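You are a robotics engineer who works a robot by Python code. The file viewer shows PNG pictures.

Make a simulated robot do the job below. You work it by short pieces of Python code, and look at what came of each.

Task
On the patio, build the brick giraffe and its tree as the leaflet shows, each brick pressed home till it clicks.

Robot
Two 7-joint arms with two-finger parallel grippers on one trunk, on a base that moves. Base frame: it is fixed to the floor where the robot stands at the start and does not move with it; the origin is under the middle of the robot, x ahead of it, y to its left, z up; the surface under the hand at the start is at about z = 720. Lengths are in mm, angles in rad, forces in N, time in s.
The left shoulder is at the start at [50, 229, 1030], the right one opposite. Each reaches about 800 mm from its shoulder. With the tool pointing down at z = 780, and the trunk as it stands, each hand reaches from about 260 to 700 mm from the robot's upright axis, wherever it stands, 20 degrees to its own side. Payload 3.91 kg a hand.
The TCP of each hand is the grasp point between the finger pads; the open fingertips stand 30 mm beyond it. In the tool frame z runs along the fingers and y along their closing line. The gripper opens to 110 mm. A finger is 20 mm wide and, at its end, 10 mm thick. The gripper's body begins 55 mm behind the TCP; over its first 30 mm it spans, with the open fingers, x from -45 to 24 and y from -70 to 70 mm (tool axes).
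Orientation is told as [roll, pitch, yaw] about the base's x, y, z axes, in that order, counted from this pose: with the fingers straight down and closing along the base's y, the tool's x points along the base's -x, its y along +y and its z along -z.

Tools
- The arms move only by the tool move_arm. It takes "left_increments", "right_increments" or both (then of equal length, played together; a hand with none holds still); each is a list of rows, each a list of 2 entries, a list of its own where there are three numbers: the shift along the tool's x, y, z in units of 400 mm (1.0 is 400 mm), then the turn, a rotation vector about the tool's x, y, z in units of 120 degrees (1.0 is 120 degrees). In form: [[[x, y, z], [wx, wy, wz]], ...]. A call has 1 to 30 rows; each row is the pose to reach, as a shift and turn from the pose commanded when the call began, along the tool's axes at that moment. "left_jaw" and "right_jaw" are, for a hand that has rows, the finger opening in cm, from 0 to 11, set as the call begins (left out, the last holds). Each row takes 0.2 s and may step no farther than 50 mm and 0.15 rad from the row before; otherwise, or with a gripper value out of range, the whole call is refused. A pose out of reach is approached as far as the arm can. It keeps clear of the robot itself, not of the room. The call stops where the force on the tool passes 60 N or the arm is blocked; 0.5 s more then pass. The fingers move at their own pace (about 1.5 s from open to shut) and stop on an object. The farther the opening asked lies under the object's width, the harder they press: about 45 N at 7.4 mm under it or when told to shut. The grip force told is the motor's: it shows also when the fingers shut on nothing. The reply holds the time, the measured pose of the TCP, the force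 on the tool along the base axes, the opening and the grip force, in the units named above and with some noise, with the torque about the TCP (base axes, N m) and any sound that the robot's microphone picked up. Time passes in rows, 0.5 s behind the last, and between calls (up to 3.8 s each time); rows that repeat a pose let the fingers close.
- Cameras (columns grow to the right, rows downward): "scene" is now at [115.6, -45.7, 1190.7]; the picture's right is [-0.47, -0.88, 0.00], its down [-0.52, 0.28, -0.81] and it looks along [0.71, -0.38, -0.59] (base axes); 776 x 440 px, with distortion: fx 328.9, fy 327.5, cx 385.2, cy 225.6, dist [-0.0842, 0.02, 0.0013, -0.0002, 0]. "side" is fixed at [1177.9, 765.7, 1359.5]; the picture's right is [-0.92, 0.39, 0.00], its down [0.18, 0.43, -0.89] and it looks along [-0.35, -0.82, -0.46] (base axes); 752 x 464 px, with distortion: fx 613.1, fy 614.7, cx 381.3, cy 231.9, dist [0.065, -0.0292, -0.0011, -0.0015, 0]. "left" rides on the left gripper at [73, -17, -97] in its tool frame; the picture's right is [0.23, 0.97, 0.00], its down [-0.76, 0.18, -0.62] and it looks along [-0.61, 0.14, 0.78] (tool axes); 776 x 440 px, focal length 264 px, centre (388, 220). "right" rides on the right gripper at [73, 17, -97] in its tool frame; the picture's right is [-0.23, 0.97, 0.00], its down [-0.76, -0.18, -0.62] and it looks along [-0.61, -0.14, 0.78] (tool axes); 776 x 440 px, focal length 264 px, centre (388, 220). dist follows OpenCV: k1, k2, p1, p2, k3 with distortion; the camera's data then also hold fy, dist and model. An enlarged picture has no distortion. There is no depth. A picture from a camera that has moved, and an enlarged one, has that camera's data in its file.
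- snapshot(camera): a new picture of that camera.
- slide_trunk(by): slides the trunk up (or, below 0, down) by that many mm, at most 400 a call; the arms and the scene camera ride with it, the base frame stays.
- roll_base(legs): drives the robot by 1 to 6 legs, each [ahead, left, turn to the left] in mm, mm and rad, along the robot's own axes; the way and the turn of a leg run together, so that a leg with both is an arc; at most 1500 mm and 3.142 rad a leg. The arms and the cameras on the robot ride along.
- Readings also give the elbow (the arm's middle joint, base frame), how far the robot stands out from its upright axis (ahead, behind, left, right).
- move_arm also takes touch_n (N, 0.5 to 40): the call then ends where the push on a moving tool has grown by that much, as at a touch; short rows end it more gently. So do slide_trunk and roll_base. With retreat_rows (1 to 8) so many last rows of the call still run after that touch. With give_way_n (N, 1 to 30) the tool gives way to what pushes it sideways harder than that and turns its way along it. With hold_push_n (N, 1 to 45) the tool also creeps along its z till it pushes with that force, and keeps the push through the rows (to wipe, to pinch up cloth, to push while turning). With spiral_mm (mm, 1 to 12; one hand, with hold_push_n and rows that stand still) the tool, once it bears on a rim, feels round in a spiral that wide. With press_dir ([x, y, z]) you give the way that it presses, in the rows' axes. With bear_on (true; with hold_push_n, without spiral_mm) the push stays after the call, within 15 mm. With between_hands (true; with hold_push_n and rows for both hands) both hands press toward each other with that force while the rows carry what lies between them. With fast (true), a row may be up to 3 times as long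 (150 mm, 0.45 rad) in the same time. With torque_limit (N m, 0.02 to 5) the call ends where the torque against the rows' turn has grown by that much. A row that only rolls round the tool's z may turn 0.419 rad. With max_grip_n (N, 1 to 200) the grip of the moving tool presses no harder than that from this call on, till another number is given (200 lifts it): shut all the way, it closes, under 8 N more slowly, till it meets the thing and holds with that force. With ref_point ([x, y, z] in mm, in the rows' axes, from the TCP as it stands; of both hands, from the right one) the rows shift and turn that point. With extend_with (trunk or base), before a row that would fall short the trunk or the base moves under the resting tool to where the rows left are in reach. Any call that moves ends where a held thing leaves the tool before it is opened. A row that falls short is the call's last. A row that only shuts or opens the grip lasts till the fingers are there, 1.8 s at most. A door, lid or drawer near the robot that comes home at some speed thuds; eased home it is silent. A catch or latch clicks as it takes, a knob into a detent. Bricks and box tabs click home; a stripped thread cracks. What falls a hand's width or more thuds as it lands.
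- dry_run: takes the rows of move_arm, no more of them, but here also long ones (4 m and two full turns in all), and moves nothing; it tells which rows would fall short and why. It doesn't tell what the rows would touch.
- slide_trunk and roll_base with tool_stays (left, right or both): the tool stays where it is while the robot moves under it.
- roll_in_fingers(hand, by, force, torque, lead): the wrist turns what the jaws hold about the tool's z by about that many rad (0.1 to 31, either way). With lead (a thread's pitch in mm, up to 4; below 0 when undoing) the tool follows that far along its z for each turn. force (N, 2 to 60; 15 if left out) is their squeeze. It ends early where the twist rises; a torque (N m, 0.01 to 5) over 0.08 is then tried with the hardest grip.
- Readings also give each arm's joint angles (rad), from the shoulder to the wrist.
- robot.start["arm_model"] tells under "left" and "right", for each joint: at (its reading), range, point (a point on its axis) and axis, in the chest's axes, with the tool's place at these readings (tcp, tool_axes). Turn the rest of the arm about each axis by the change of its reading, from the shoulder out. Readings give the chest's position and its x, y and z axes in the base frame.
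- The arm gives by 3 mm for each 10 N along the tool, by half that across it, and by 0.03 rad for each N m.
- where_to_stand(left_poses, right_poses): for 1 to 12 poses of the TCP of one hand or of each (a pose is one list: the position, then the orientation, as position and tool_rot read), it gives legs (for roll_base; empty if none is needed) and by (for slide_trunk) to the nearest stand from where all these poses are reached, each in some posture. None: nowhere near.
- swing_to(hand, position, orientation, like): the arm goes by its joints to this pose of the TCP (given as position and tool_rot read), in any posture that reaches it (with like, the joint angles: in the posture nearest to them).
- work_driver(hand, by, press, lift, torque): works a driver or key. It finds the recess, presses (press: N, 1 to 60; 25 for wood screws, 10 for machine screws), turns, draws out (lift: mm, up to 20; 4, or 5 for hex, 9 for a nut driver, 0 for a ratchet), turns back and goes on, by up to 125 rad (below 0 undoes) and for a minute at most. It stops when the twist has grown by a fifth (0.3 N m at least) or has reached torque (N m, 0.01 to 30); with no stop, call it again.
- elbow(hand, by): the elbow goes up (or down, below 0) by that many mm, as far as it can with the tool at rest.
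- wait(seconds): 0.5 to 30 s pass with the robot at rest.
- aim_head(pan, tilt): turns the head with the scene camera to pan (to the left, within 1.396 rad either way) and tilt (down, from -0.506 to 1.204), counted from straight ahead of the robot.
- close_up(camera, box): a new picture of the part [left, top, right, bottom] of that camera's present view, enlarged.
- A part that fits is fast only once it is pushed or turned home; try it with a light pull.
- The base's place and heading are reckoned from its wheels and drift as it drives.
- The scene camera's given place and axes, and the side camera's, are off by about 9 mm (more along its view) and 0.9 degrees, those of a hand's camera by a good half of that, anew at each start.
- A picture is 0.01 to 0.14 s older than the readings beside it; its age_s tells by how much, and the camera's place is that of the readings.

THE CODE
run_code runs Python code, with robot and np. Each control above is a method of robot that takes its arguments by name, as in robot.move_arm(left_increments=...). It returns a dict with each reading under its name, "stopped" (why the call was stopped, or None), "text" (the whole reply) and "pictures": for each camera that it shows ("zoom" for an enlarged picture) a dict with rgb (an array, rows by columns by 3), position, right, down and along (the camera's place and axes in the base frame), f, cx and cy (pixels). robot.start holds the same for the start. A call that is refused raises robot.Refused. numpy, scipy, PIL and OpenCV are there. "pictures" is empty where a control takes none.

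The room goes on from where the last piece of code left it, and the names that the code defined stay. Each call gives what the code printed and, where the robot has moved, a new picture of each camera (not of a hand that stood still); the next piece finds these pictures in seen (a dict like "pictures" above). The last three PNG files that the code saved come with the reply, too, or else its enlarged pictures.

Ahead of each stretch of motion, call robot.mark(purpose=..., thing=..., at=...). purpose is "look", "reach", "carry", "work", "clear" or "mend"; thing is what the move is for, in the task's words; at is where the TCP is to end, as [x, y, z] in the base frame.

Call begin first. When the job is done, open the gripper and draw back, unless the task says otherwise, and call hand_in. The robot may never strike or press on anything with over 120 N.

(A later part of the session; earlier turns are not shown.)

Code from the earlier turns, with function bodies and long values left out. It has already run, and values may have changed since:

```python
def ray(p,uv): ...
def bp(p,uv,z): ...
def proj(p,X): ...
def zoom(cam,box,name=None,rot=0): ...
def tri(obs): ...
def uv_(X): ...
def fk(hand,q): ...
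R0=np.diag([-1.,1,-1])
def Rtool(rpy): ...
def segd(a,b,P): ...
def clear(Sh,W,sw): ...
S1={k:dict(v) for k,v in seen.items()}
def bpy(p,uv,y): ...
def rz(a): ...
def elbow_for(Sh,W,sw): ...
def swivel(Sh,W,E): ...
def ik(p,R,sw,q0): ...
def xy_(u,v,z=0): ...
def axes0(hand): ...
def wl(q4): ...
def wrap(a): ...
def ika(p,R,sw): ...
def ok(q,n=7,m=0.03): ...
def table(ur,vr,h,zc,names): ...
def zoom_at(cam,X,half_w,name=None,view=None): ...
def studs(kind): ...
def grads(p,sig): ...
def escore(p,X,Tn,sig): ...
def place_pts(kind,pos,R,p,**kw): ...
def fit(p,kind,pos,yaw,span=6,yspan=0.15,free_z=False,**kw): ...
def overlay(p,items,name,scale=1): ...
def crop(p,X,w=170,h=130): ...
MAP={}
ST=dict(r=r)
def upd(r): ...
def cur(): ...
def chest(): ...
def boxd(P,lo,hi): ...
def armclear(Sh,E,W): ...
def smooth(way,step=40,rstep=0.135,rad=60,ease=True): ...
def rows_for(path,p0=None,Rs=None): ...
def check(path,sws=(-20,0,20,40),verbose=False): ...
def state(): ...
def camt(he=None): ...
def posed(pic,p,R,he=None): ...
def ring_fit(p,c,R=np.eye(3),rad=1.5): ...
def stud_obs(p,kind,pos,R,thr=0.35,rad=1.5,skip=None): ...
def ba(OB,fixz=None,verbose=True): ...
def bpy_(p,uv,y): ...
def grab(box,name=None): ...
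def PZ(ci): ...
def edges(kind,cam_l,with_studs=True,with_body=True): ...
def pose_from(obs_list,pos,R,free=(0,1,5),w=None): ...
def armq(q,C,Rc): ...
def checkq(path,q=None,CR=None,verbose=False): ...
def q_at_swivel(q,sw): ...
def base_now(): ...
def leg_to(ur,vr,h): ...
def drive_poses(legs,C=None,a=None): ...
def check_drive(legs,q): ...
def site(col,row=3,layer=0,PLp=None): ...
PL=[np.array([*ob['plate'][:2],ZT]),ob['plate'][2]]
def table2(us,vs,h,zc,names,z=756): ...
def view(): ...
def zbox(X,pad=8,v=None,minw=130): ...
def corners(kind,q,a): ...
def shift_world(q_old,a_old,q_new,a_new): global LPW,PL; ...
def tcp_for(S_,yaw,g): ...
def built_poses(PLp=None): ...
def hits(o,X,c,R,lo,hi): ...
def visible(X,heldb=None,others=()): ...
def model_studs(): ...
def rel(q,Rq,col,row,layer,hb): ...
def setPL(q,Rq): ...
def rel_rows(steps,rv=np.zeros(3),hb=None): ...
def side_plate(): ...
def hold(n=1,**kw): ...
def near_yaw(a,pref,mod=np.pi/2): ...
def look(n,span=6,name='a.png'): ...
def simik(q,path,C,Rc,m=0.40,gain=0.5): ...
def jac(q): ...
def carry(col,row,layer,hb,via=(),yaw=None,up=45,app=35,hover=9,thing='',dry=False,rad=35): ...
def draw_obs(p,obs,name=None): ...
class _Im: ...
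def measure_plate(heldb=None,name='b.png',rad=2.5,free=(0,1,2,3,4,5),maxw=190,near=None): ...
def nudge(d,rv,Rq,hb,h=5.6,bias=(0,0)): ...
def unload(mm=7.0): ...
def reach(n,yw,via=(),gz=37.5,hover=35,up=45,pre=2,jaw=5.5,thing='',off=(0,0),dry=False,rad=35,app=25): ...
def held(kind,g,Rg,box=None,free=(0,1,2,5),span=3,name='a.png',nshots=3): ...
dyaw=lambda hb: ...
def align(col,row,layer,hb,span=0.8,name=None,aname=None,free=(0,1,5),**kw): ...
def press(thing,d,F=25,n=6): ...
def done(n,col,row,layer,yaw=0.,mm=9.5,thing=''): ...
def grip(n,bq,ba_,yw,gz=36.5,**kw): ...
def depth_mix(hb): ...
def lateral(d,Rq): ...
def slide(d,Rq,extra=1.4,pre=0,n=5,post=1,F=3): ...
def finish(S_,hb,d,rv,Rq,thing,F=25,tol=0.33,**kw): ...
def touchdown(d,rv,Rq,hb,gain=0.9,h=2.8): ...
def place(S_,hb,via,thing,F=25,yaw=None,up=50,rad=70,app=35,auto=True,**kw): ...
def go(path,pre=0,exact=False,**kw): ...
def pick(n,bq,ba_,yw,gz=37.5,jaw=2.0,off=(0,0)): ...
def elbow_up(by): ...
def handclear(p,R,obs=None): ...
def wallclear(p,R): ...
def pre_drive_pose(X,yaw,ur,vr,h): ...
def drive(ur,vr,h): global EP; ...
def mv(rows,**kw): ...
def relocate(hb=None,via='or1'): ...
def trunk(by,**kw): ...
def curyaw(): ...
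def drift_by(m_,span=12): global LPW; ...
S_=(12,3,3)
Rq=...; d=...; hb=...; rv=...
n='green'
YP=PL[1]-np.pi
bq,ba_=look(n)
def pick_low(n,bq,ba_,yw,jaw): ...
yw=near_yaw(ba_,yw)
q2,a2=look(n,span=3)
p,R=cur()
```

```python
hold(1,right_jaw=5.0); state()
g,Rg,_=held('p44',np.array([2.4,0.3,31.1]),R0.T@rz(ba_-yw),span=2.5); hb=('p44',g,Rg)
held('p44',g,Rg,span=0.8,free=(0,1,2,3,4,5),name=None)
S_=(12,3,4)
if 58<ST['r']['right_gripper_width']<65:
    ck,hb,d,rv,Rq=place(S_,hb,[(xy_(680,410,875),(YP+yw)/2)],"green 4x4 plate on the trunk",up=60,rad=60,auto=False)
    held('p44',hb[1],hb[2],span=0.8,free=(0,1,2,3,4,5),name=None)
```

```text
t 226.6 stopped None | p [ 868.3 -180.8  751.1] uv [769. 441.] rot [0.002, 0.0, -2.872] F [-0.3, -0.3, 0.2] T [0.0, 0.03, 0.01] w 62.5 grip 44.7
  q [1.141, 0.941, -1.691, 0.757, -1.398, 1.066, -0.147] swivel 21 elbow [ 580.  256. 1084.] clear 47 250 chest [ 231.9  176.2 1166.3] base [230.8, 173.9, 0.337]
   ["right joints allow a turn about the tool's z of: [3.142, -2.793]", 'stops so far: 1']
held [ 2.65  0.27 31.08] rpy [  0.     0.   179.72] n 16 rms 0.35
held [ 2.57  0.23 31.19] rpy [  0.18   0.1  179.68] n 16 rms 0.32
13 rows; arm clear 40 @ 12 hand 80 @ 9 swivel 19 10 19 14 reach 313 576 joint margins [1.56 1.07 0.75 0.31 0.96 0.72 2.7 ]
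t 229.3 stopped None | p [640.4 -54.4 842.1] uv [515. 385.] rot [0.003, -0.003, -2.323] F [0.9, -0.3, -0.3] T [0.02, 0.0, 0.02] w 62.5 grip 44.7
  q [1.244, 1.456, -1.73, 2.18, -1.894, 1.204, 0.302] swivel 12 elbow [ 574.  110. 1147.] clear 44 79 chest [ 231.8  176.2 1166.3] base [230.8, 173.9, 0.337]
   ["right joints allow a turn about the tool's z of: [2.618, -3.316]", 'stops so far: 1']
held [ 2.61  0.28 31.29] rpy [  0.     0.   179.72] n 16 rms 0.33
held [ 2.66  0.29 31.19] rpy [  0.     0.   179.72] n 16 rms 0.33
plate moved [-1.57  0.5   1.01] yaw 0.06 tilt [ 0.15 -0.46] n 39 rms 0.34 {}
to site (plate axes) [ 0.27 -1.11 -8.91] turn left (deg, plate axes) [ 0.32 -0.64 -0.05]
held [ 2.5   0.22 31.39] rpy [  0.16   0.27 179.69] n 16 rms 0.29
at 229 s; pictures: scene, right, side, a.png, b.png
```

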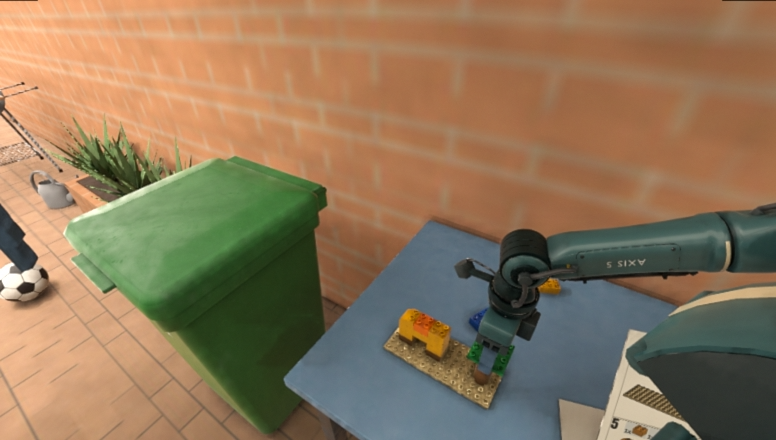

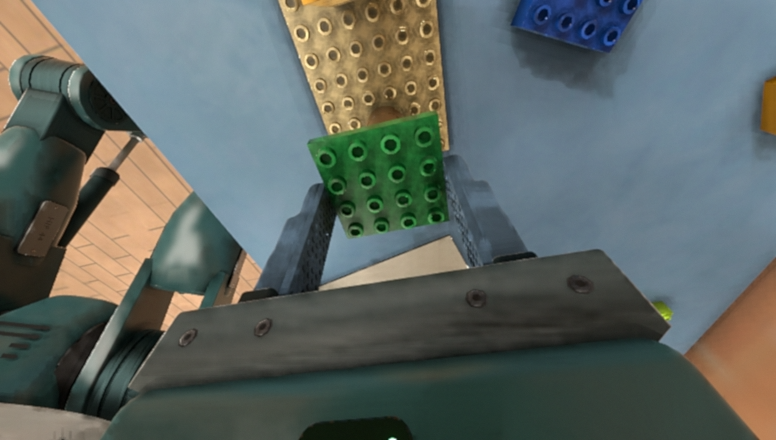

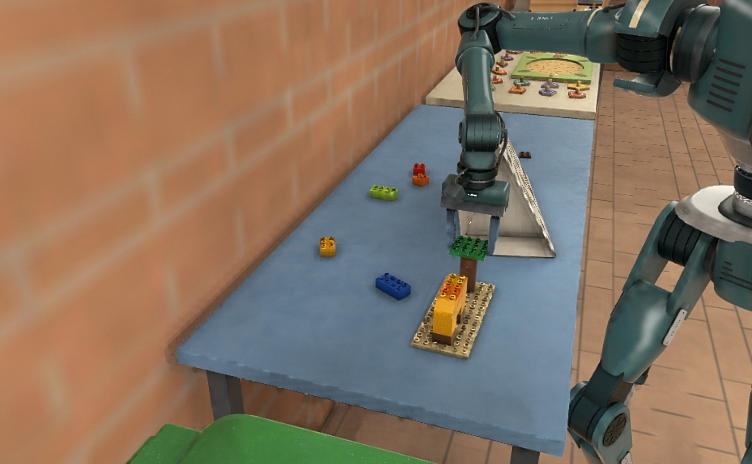

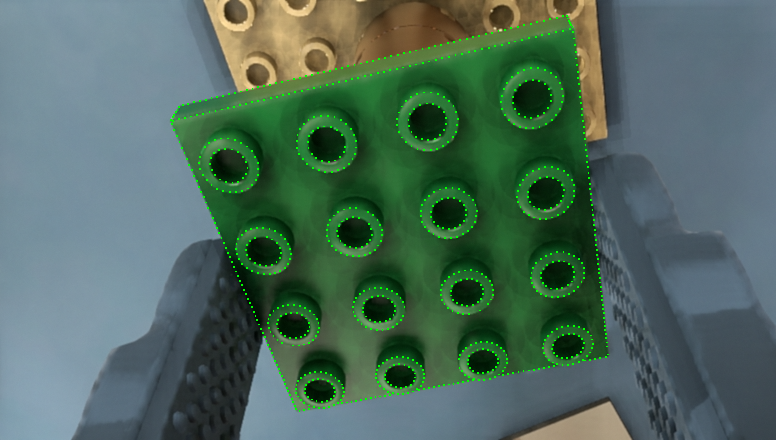

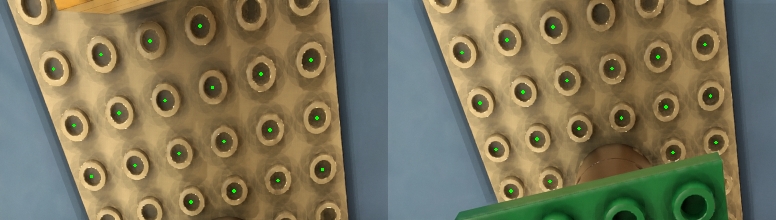

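```python
print(state())
print(hb,d,rv,Rq,S_)
```

```text
t 229.3 stopped None | p [640.4 -54.4 842.1] uv [515. 385.] rot [0.003, -0.003, -2.323] F [0.9, -0.3, -0.3] T [0.02, 0.0, 0.02] w 62.5 grip 44.7
  q [1.244, 1.456, -1.73, 2.18, -1.894, 1.204, 0.302] swivel 12 elbow [ 574.  110. 1147.] clear 44 79 chest [ 231.8  176.2 1166.3] base [230.8, 173.9, 0.337]
   ["right joints allow a turn about the tool's z of: [2.618, -3.316]", 'stops so far: 1']
None
('p44', array([ 2.662,  0.286, 31.188]), array([[ 1.   ,  0.005,  0.   ],
       [ 0.005, -1.   ,  0.   ],
       [ 0.   ,  0.   , -1.   ]])) [ 1.023 -0.503 -8.913] [ 0.012 -0.004 -0.001] [[ 0.687 -0.726 -0.004]
 [ 0.726  0.687 -0.008]
 [ 0.008  0.003  1.   ]] (12, 3, 4)
at 229 s; pictures: none, as the robot has not moved
```

```python
q,Rq2,OL,pics=measure_plate(hb,name='b.png',free=(0,1,2,5)); Sx,B,rv2=rel(q,Rq2,*S_,hb)
q,Rq3,OL,pics=measure_plate(hb,name=None); Sx,B,rv3=rel(q,Rq3,*S_,hb)
zoom_at('side',site(12,3,4)+[0,-13,0],70,'c.png',S1['side'])
```

```text
plate moved [-0.07 -0.03  0.67] yaw 0.05 tilt [0. 0.] n 40 rms 0.26 {}
to site (plate axes) [ 0.94 -0.91 -8.6 ] turn left (deg, plate axes) [ 0.17 -0.17 -0.01]
plate moved [-0.09 -0.03  0.63] yaw 0.04 tilt [0.16 0.02] n 40 rms 0.26 {}
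to site (plate axes) [ 0.95 -1.13 -8.61] turn left (deg, plate axes) [ 0.33 -0.16 -0.02]
at 229 s; pictures: b.png, c.png
```

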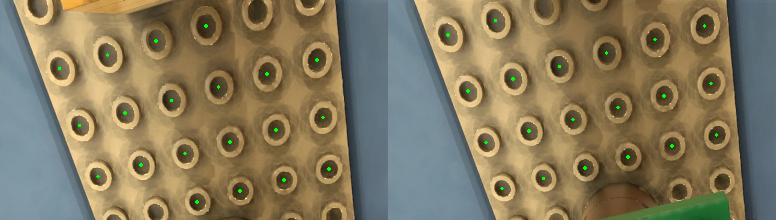

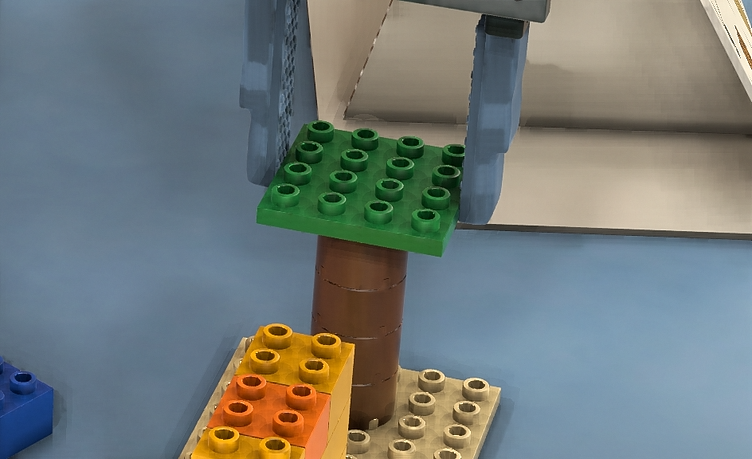

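```python
Rq=Rq3; d=Rq@np.array([0.9,-1.05,-8.6]); rv=rv3
robot.mark(purpose="carry",thing="green plate onto the trunk",at=(cur()[0]+d).tolist())
touchdown(d,rv,Rq,hb); hb,d,rv,Rq=align(*S_,hb)
q,Rq2,OL,pics=measure_plate(hb,name='b.png',free=(0,1,2,5)); Sx,B,rv2=rel(q,Rq2,*S_,hb)
```

```text
t 230.4 stopped None | p [642.6 -56.  835.4] uv [518. 385.] rot [0.003, -0.002, -2.323] F [0.0, -0.3, 4.4] T [-0.02, 0.02, 0.0] w 62.5 grip 45.4
  q [1.234, 1.445, -1.733, 2.164, -1.902, 1.19, 0.304] swivel 13 elbow [ 574.  112. 1145.] clear 40 79 chest [ 231.4  176.3 1166.4] base [230.7, 173.9, 0.337]
   ["right joints allow a turn about the tool's z of: [2.618, -3.316]", 'stops so far: 1']
held [ 2.66  0.28 31.19] rpy [  0.    0.  179.7] n 16 rms 0.36
plate moved [ 0.66 -1.86 -0.57] yaw 0.1 tilt [ 0.05 -0.22] n 38 rms 0.32 {}
to site (plate axes) [-0.6  -0.16 -3.45] turn left (deg, plate axes) [ 0.23 -0.33  0.06]
plate moved [-0.03  0.01 -0.63] yaw 0.06 tilt [0. 0.] n 38 rms 0.35 {}
to site (plate axes) [-0.28 -0.14 -3.2 ] turn left (deg, plate axes) [ 0.17 -0.11  0.12]
at 230 s; pictures: scene, right, side, b.png
```

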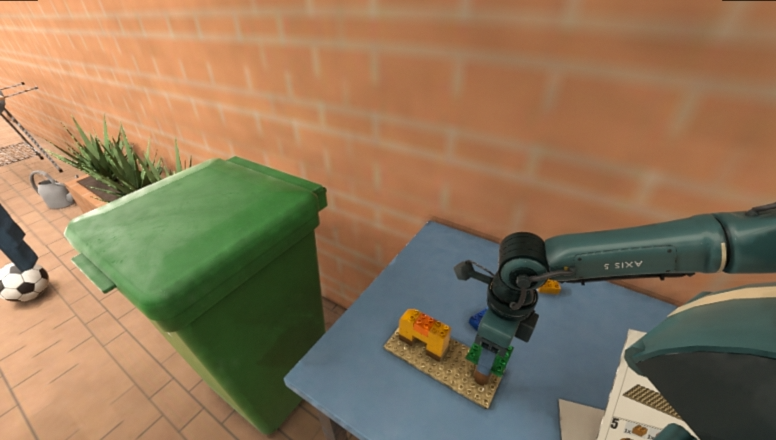

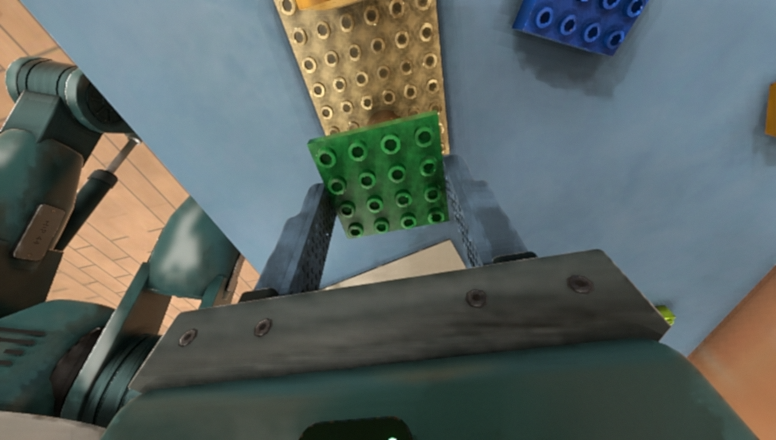

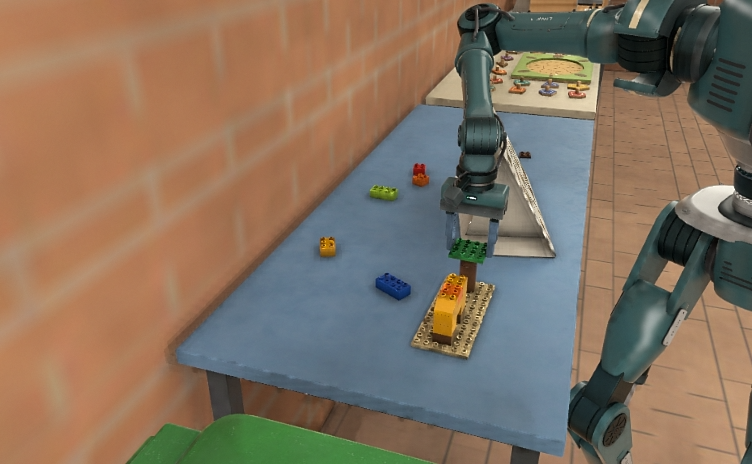

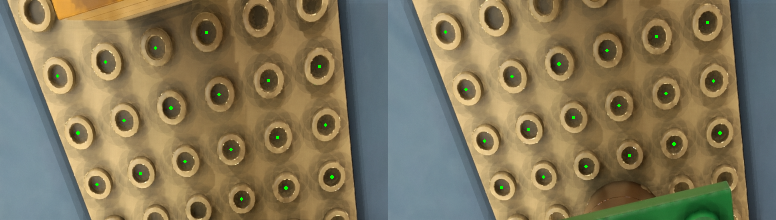

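```python
ck=press("press the green plate home on the trunk",Sx-B,25); print(ck)
hb,d,rv,Rq=align(*S_,hb,aname='a.png')
zoom_at('side',site(12,3,4)+[0,-13,0],60,'c.png',S1['side']);
```

```text
t 231.8 stopped None | p [642.1 -55.  834.3] uv [517. 385.] rot [0.005, -0.001, -2.322] F [-2.3, -4.3, 25.7] T [-0.07, 0.15, 0.0] w 62.5 grip 44.9
  q [1.222, 1.438, -1.735, 2.155, -1.911, 1.182, 0.305] swivel 13 elbow [ 577.  114. 1141.] clear 39 79 chest [ 231.1  175.9 1165.4] base [230.8, 173.9, 0.337]
   ["right joints allow a turn about the tool's z of: [2.618, -3.316]", 'heard: click', 'stops so far: 1']
True
held [ 2.66  0.28 31.19] rpy [  0.    0.  179.7] n 16 rms 0.34
plate moved [-0.62  0.93  1.37] yaw 0.07 tilt [ 0.13 -0.01] n 37 rms 0.27 {}
to site (plate axes) [-0.45 -0.27 -0.11] turn left (deg, plate axes) [ 0.42 -0.07  0.08]
at 232 s; pictures: scene, right, side, a.png, c.png
```

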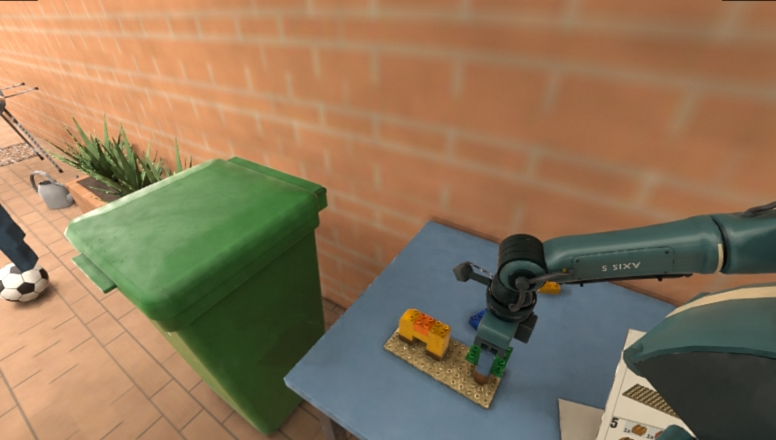

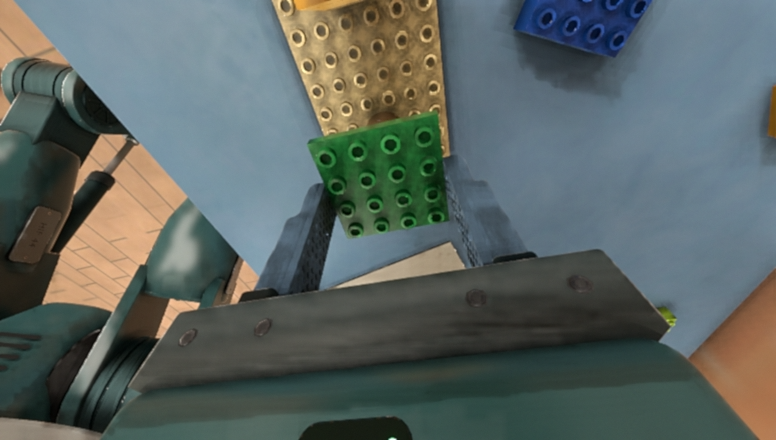

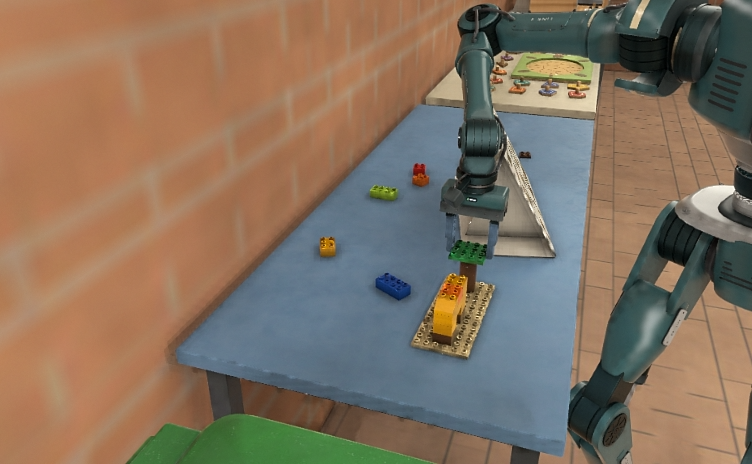

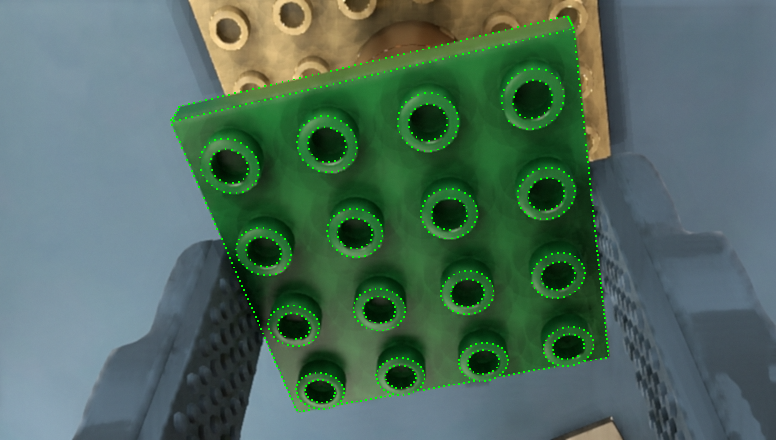

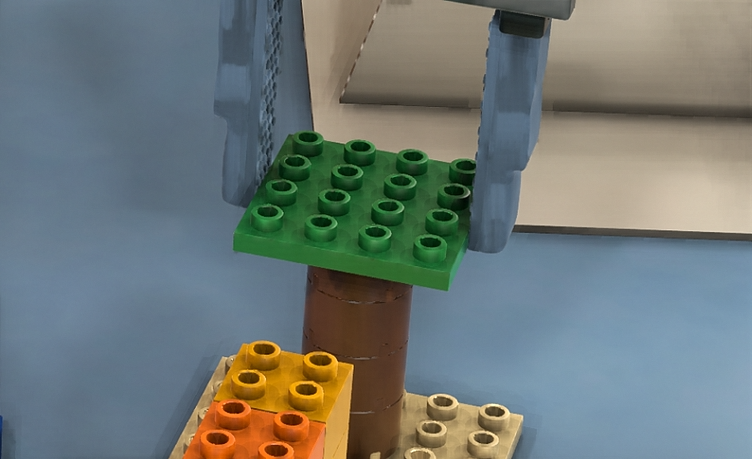

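```python
print({k:(uv_(v[0]).round(0),round(np.degrees(v[1]),1)) for k,v in MAP.items()})
yw=near_yaw(MAP['lime'][1]+np.pi/2,PL[1]-np.pi,np.pi); print(np.degrees(yw))
p=reach('lime',yw,via=[(xy_(720,300,890),yw),(xy_(800,150,860),yw)],up=45,rad=70,dry=True); print(len(p))
```

```text
{'blue': (array([652., 432., 718.]), np.float64(-69.4)), 'green': (array([771., 443., 719.]), np.float64(15.6)), 'y23': (array([828., 331., 718.]), np.float64(72.3)), 'lime': (array([804.,  33., 718.]), np.float64(-44.6)), 'or2': (array([739., -85., 718.]), np.float64(26.5)), 'red': (array([ 763., -156.,  718.]), np.float64(-30.3)), 'or3': (array([ 650., -258.,  718.]), np.float64(-38.7)), 'brpl': (array([ 502., -373.,  718.]), np.float64(-31.2)), 'y5': (array([ 551., -286.,  718.]), np.float64(-41.9))}
-134.61718783779875
17 rows; arm clear 51 @ 0 hand 54 @ 3 swivel 11 10 79 79 reach 315 597 joint margins [1.63 0.85 0.32 0.32 1.   0.73 1.22]
16
at 232 s; pictures: none, as the robot has not moved
```

```python
T=MAP['lime'][0]+[0,0,36.5]
checkq(p+[(T,yw)],verbose=True)
rows=rows_for(p+[(T,yw),(T+[10,-10,0],yw)],ST['cp'],ST['cR'])
print(robot.dry_run(right_increments=rows)['text'])
am=robot.start['arm_model']['right']
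```

```text
17 rows; arm clear 51 @ 0 hand 54 @ 3 swivel 11 10 79 79 reach 315 597 joint margins [1.63 0.85 0.32 0.32 1.   0.73 1.21]
 arm [51, 67, 77, 90, 100, 107, 109, 110, 110, 108, 106, 102, 97, 90, 83, 79, 56] 
 hand [79, 75, 63, 54, 68, 96, 120, 138, 148, 157, 162, 162, 158, 153, 154, 158, 175] 
 sw [11, 10, 11, 11, 12, 12, 13, 15, 18, 20, 24, 29, 35, 45, 56, 62, 79]
every row is in reach
at 232 s; pictures: scene, side
```

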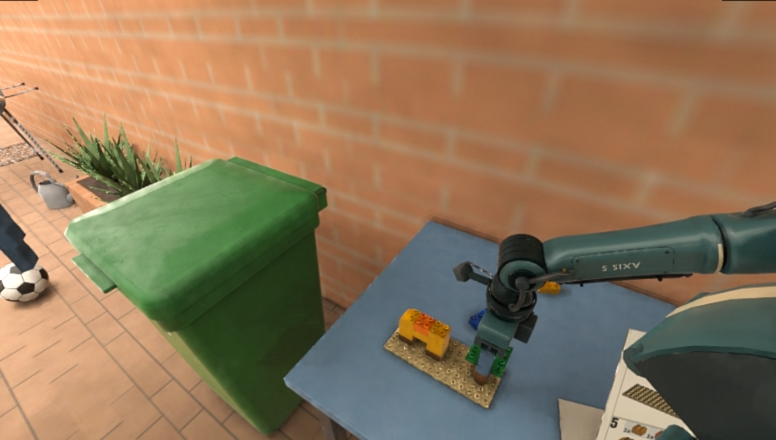

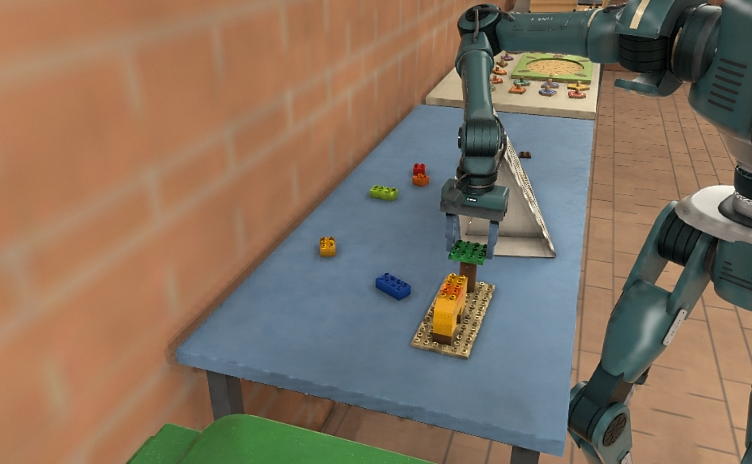

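```python
done('green',*S_,mm=9.5,thing="green plate on the trunk")
reach('lime',yw,via=[(xy_(720,320,890),yw),(xy_(800,150,860),yw)],up=45,rad=70,jaw=8.6,pre=2,thing="lime 2x4 brick")
bq,ba_=look('lime',span=8)
```

```text
unloaded: F [1.4, 0.7, -1.3] z 834.4
17 rows; arm clear 51 @ 0 hand 64 @ 3 swivel 11 10 78 78 reach 314 595 joint margins [1.63 0.85 0.31 0.32 1.   0.72 1.23]
t 237.2 stopped None | p [ 624.8 -510.5  792.1] uv [806.  33.] rot [0.002, -0.001, -2.347] F [1.2, -0.5, 0.1] T [0.01, -0.01, -0.02] w 85.4 grip 0.1
  q [1.059, 1.562, -2.162, 0.724, -0.597, 0.934, -1.642] swivel 61 elbow [ 558.   76. 1143.] clear 79 160 chest [ 231.2  174.5 1165.8] base [230.8, 173.9, 0.337]
   ["right joints allow a turn about the tool's z of: [4.538, -1.222]", 'stops so far: 1']
lime off map [-0.7 -2.9  1.6] 0.3 score 0.53 n 8 rms 0.24
at 237 s; pictures: scene, right, side, a.png
```

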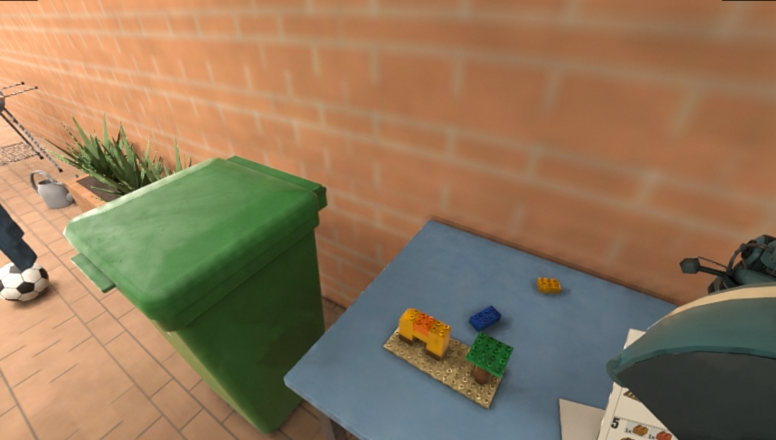

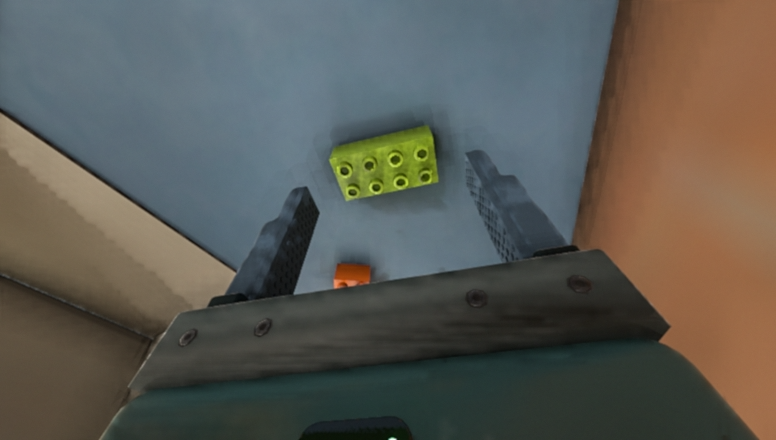

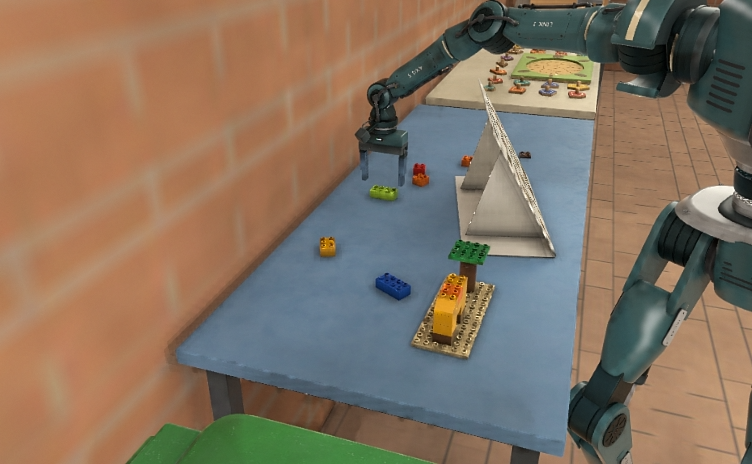

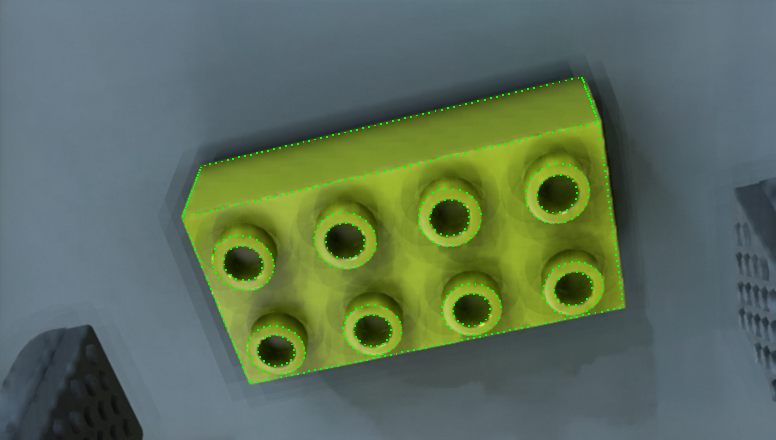

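```python
yw=near_yaw(ba_+np.pi/2,yw,np.pi)
hb=grip('lime',bq,ba_,yw,jaw=5.0); print(np.degrees(dyaw(hb)))
S_=(12,3,4+1/3.)
pth=carry(*S_,hb,via=[(xy_(790,150,870),yw),(xy_(720,320,900),PL[1]-np.pi)],up=60,yaw=PL[1]-np.pi-dyaw(hb),rad=70,app=35,dry=True)
```

```text
t 239.0 stopped None | p [ 621.6 -510.8  754. ] uv [804.  31.] rot [0.0, 0.0, -2.339] F [0.7, -0.2, 0.2] T [0.0, -0.02, 0.01] w 62.6 grip 44.5
  q [0.824, 1.415, -2.215, 0.567, -0.232, 0.911, -1.799] swivel 77 elbow [ 563.  100. 1113.] clear 56 175 chest [ 231.1  174.6 1165.8] base [230.8, 173.9, 0.337]
   ["right joints allow a turn about the tool's z of: [4.887, -1.222]", 'stops so far: 1']
by kinematics [ 0.    0.   35.23]
held [-0.62  0.2  35.35] rpy [ 0.    0.   89.86] n 8 rms 0.4
-0.13935366776096964
19 rows; arm clear 44 @ 18 hand 64 @ 12 swivel 70 8 70 11 reach 310 590 joint margins [1.72 0.82 0.37 0.3  0.97 0.69 1.27]
at 239 s; pictures: scene, right, side, a.png
```

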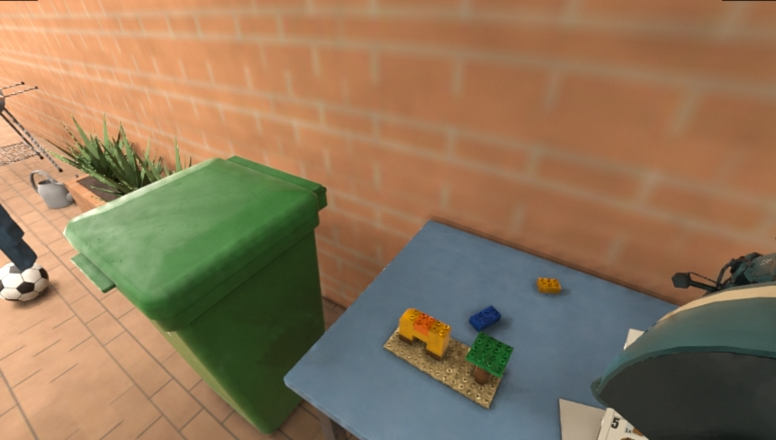

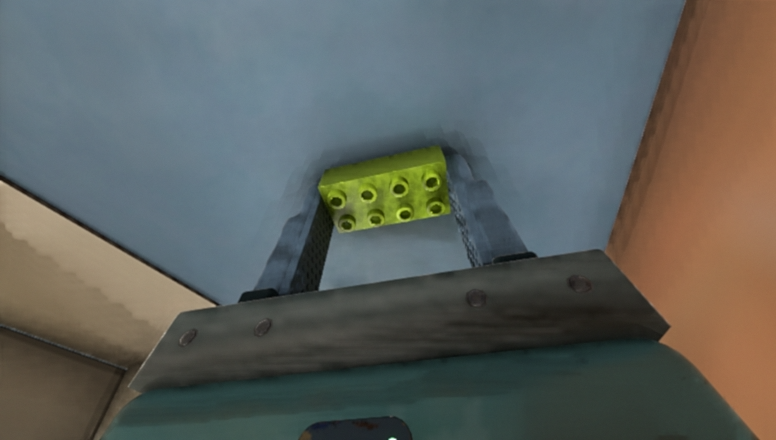

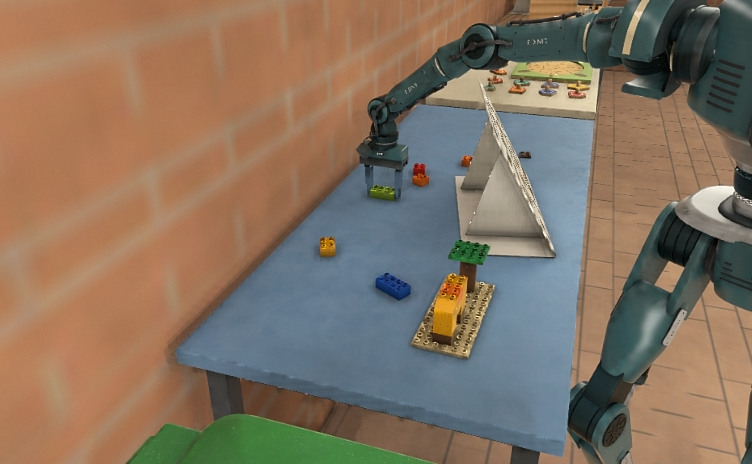

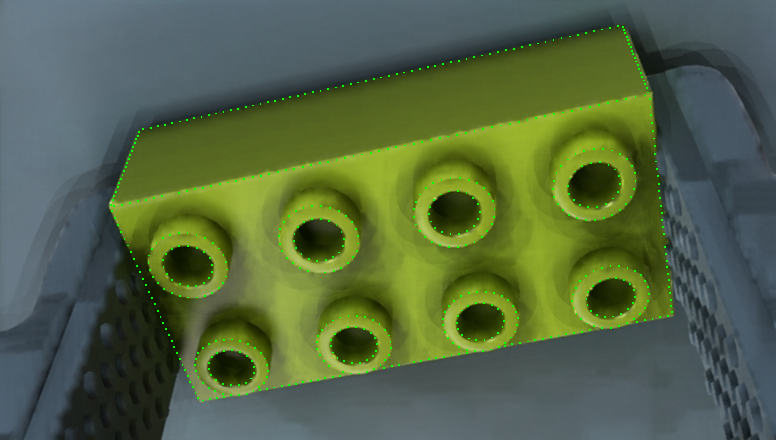

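```python
ck,hb,d,rv,Rq=place(S_,hb,[(xy_(790,150,870),yw),(xy_(720,320,900),PL[1]-np.pi)],"lime 2x4 brick onto the green plate",F=30,up=60,auto=False)
```

```text
19 rows; arm clear 44 @ 18 hand 64 @ 12 swivel 70 8 70 11 reach 310 590 joint margins [1.72 0.82 0.37 0.3  0.97 0.69 1.27]
t 242.9 stopped None | p [642.4 -53.3 853.8] uv [516. 387.] rot [-0.001, 0.005, -2.322] F [-0.8, -1.1, 0.2] T [0.0, -0.01, -0.01] w 62.4 grip 44.5
  q [1.038, 1.466, -1.468, 2.192, -1.873, 1.255, 0.286] swivel 10 elbow [ 572.  109. 1141.] clear 49 80 chest [ 231.2  174.5 1165.8] base [230.8, 173.9, 0.337]
   ["right joints allow a turn about the tool's z of: [2.618, -3.316]", 'stops so far: 1']
held [-0.57  0.18 37.65] rpy [ 0.    0.   89.92] n 8 rms 0.3
held [ 0.17  0.36 36.5 ] rpy [ 0.    0.   89.94] n 8 rms 1.13
plate moved [-0.47 -0.26  1.12] yaw 0.08 tilt [-0.06  0.17] n 39 rms 0.3 {12: (4, [0.01, 0.0])}
to site (plate axes) [ 0.18 -0.97 -7.9 ] turn left (deg, plate axes) [-0.12  0.46 -0.08]
at 243 s; pictures: scene, right, side, a.png, b.png
```

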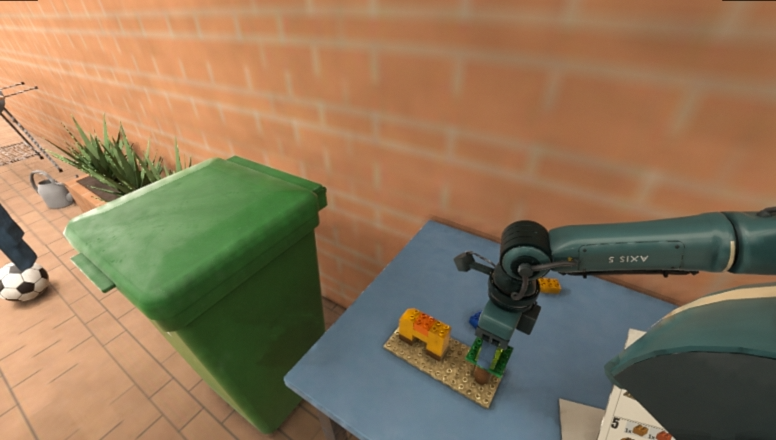

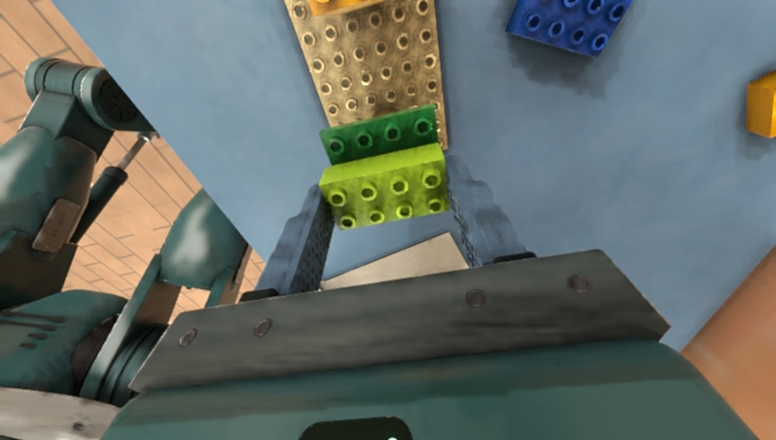

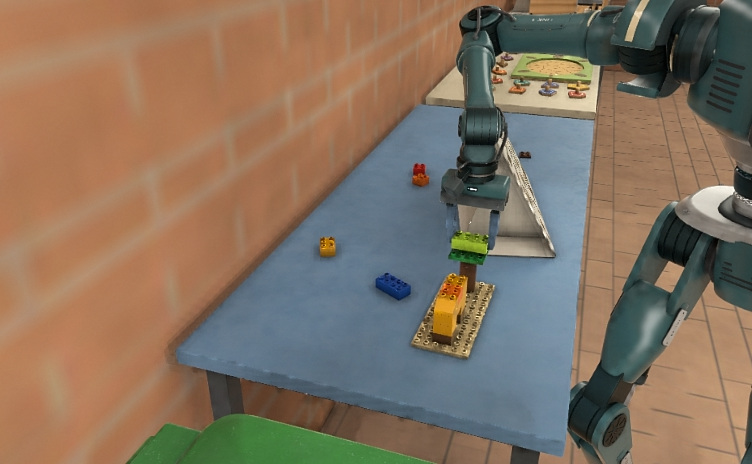

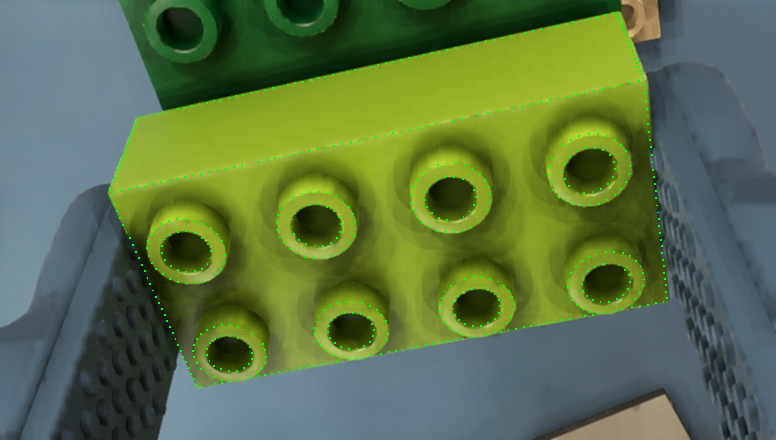

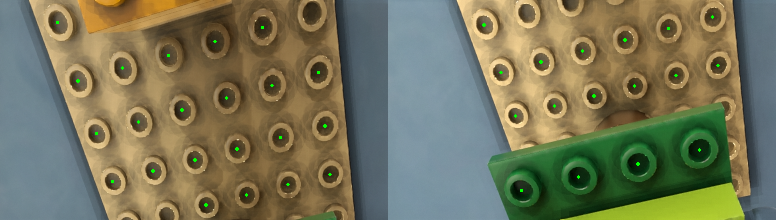

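```python
g,Rg,_=held(hb[0],np.array([-0.57,0.18,37.65]),hb[2],span=0.8,nshots=4)
g2,Rg2,_=held(hb[0],g,Rg,span=0.8,free=(0,1,2,3,4,5),nshots=4,name='b.png')
hb=(hb[0],g,Rg); hb,d,rv,Rq=align(*S_,hb)
zoom_at('side',site(12,3,5)+[0,-13,0],60,'c.png',S1['side']);
```

```text
held [-0.58  0.18 37.67] rpy [ 0.    0.   89.91] n 8 rms 0.38
held [-0.44  0.24 37.63] rpy [ 0.3  -0.18 89.96] n 8 rms 0.38
held [-0.59  0.18 37.67] rpy [ 0.    0.   89.88] n 8 rms 0.41
plate moved [0.01 0.01 1.11] yaw -0.0 tilt [-0.06  0.16] n 38 rms 0.3 {12: (4, [0.0, 0.01])}
to site (plate axes) [ 0.92 -1.15 -6.75] turn left (deg, plate axes) [-0.11  0.45 -0.03]
at 243 s; pictures: a.png, b.png, c.png
```

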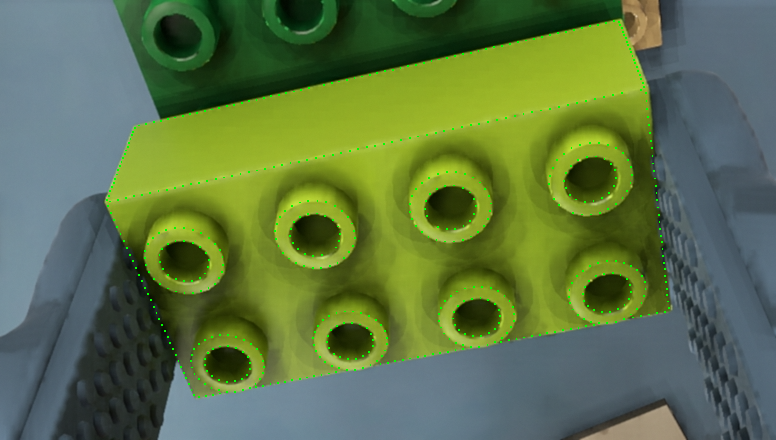

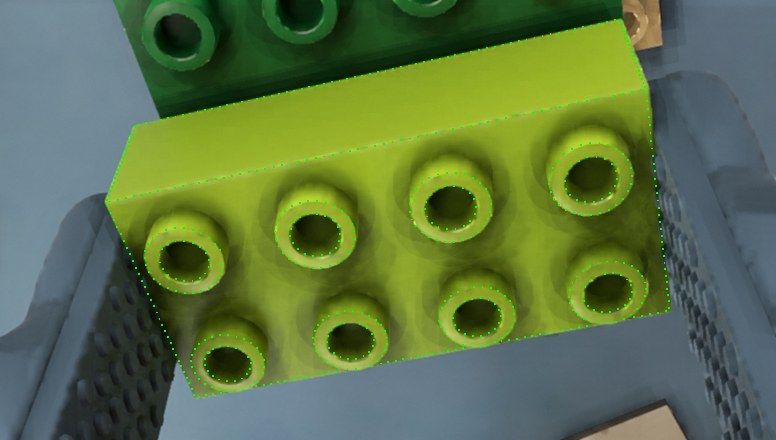

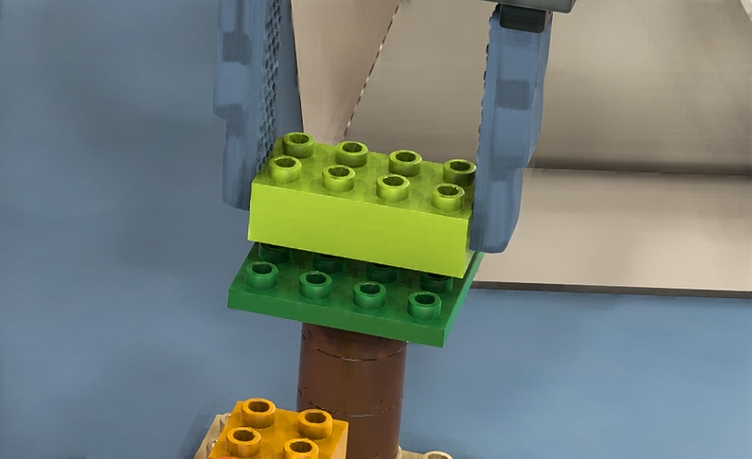

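```python
robot.mark(purpose="carry",thing="lime 2x4 brick onto the green plate",at=(cur()[0]+d).tolist())
touchdown(d,rv,Rq,hb); hb,d,rv,Rq=align(*S_,hb)
if lateral(d,Rq)<1.8: ck,hb,d,rv,Rq=finish(S_,hb,d,rv,Rq,"press the lime brick home on the green plate",F=30)
zoom_at('side',site(12,3,5)+[0,-13,0],60,'c.png',S1['side']);
```

```text
t 244.0 stopped None | p [644.  -53.1 849.4] uv [517. 388.] rot [0.001, 0.004, -2.322] F [0.2, 0.7, 0.0] T [-0.04, 0.02, -0.02] w 62.4 grip 44.7
  q [1.033, 1.459, -1.47, 2.185, -1.88, 1.251, 0.29] swivel 10 elbow [ 573.  107. 1142.] clear 47 81 chest [ 231.1  174.6 1165.8] base [230.8, 173.9, 0.337]
   ["right joints allow a turn about the tool's z of: [2.618, -3.316]", 'stops so far: 1']
held [-0.59  0.19 37.67] rpy [ 0.    0.   89.86] n 8 rms 0.42
plate moved [ 0.8  -0.17 -0.3 ] yaw 0.03 tilt [0.03 0.12] n 36 rms 0.31 {12: (4, [0.0, -0.0])}
to site (plate axes) [ 0.07 -0.91 -3.82] turn left (deg, plate axes) [0.09 0.35 0.02]
t 245.6 stopped None | p [644.2 -53.8 848.8] uv [517. 387.] rot [-0.003, 0.004, -2.322] F [-0.8, 0.7, 2.3] T [0.01, 0.06, 0.01] w 62.4 grip 45.4
  q [1.031, 1.459, -1.47, 2.178, -1.874, 1.248, 0.279] swivel 10 elbow [ 570.  110. 1139.] clear 46 81 chest [ 230.9  174.6 1165.8] base [230.7, 173.9, 0.337]
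   ["right joints allow a turn about the tool's z of: [2.618, -3.142]", 'stops so far: 1']
held [-0.6   0.19 37.67] rpy [ 0.    0.   89.79] n 8 rms 0.44
plate moved [-0.47  0.65 -0.04] yaw 0.03 tilt [ 0.25 -0.06] n 36 rms 0.32 {12: (4, [0.0, 0.0])}
to site (plate axes) [ 0.32 -0.04 -3.22] turn left (deg, plate axes) [0.07 0.17 0.12]
t 247.0 stopped None | p [645.4 -53.7 846.2] uv [518. 388.] rot [-0.003, 0.001, -2.324] F [-3.9, -1.7, 28.9] T [-0.07, 0.38, 0.01] w 62.4 grip 44.8
  q [1.021, 1.45, -1.471, 2.162, -1.88, 1.239, 0.274] swivel 10 elbow [ 575.  113. 1138.] clear 46 82 chest [ 228.1  175.6 1165.1] base [230.7, 173.9, 0.337]
   ["right joints allow a turn about the tool's z of: [2.618, -3.316]", 'heard: click', 'stops so far: 1']
held [-0.6   0.2  37.67] rpy [ 0.    0.   89.86] n 8 rms 0.43
plate moved [ 1.08 -0.37  0.59] yaw -0.14 tilt [0.22 0.11] n 35 rms 0.26 {12: (4, [0.0, -0.0])}
to site (plate axes) [ 0.28 -0.01  0.25] turn left (deg, plate axes) [0.05 0.17 0.03]
CLICK
at 247 s; pictures: scene, right, side, a.png, c.png
```

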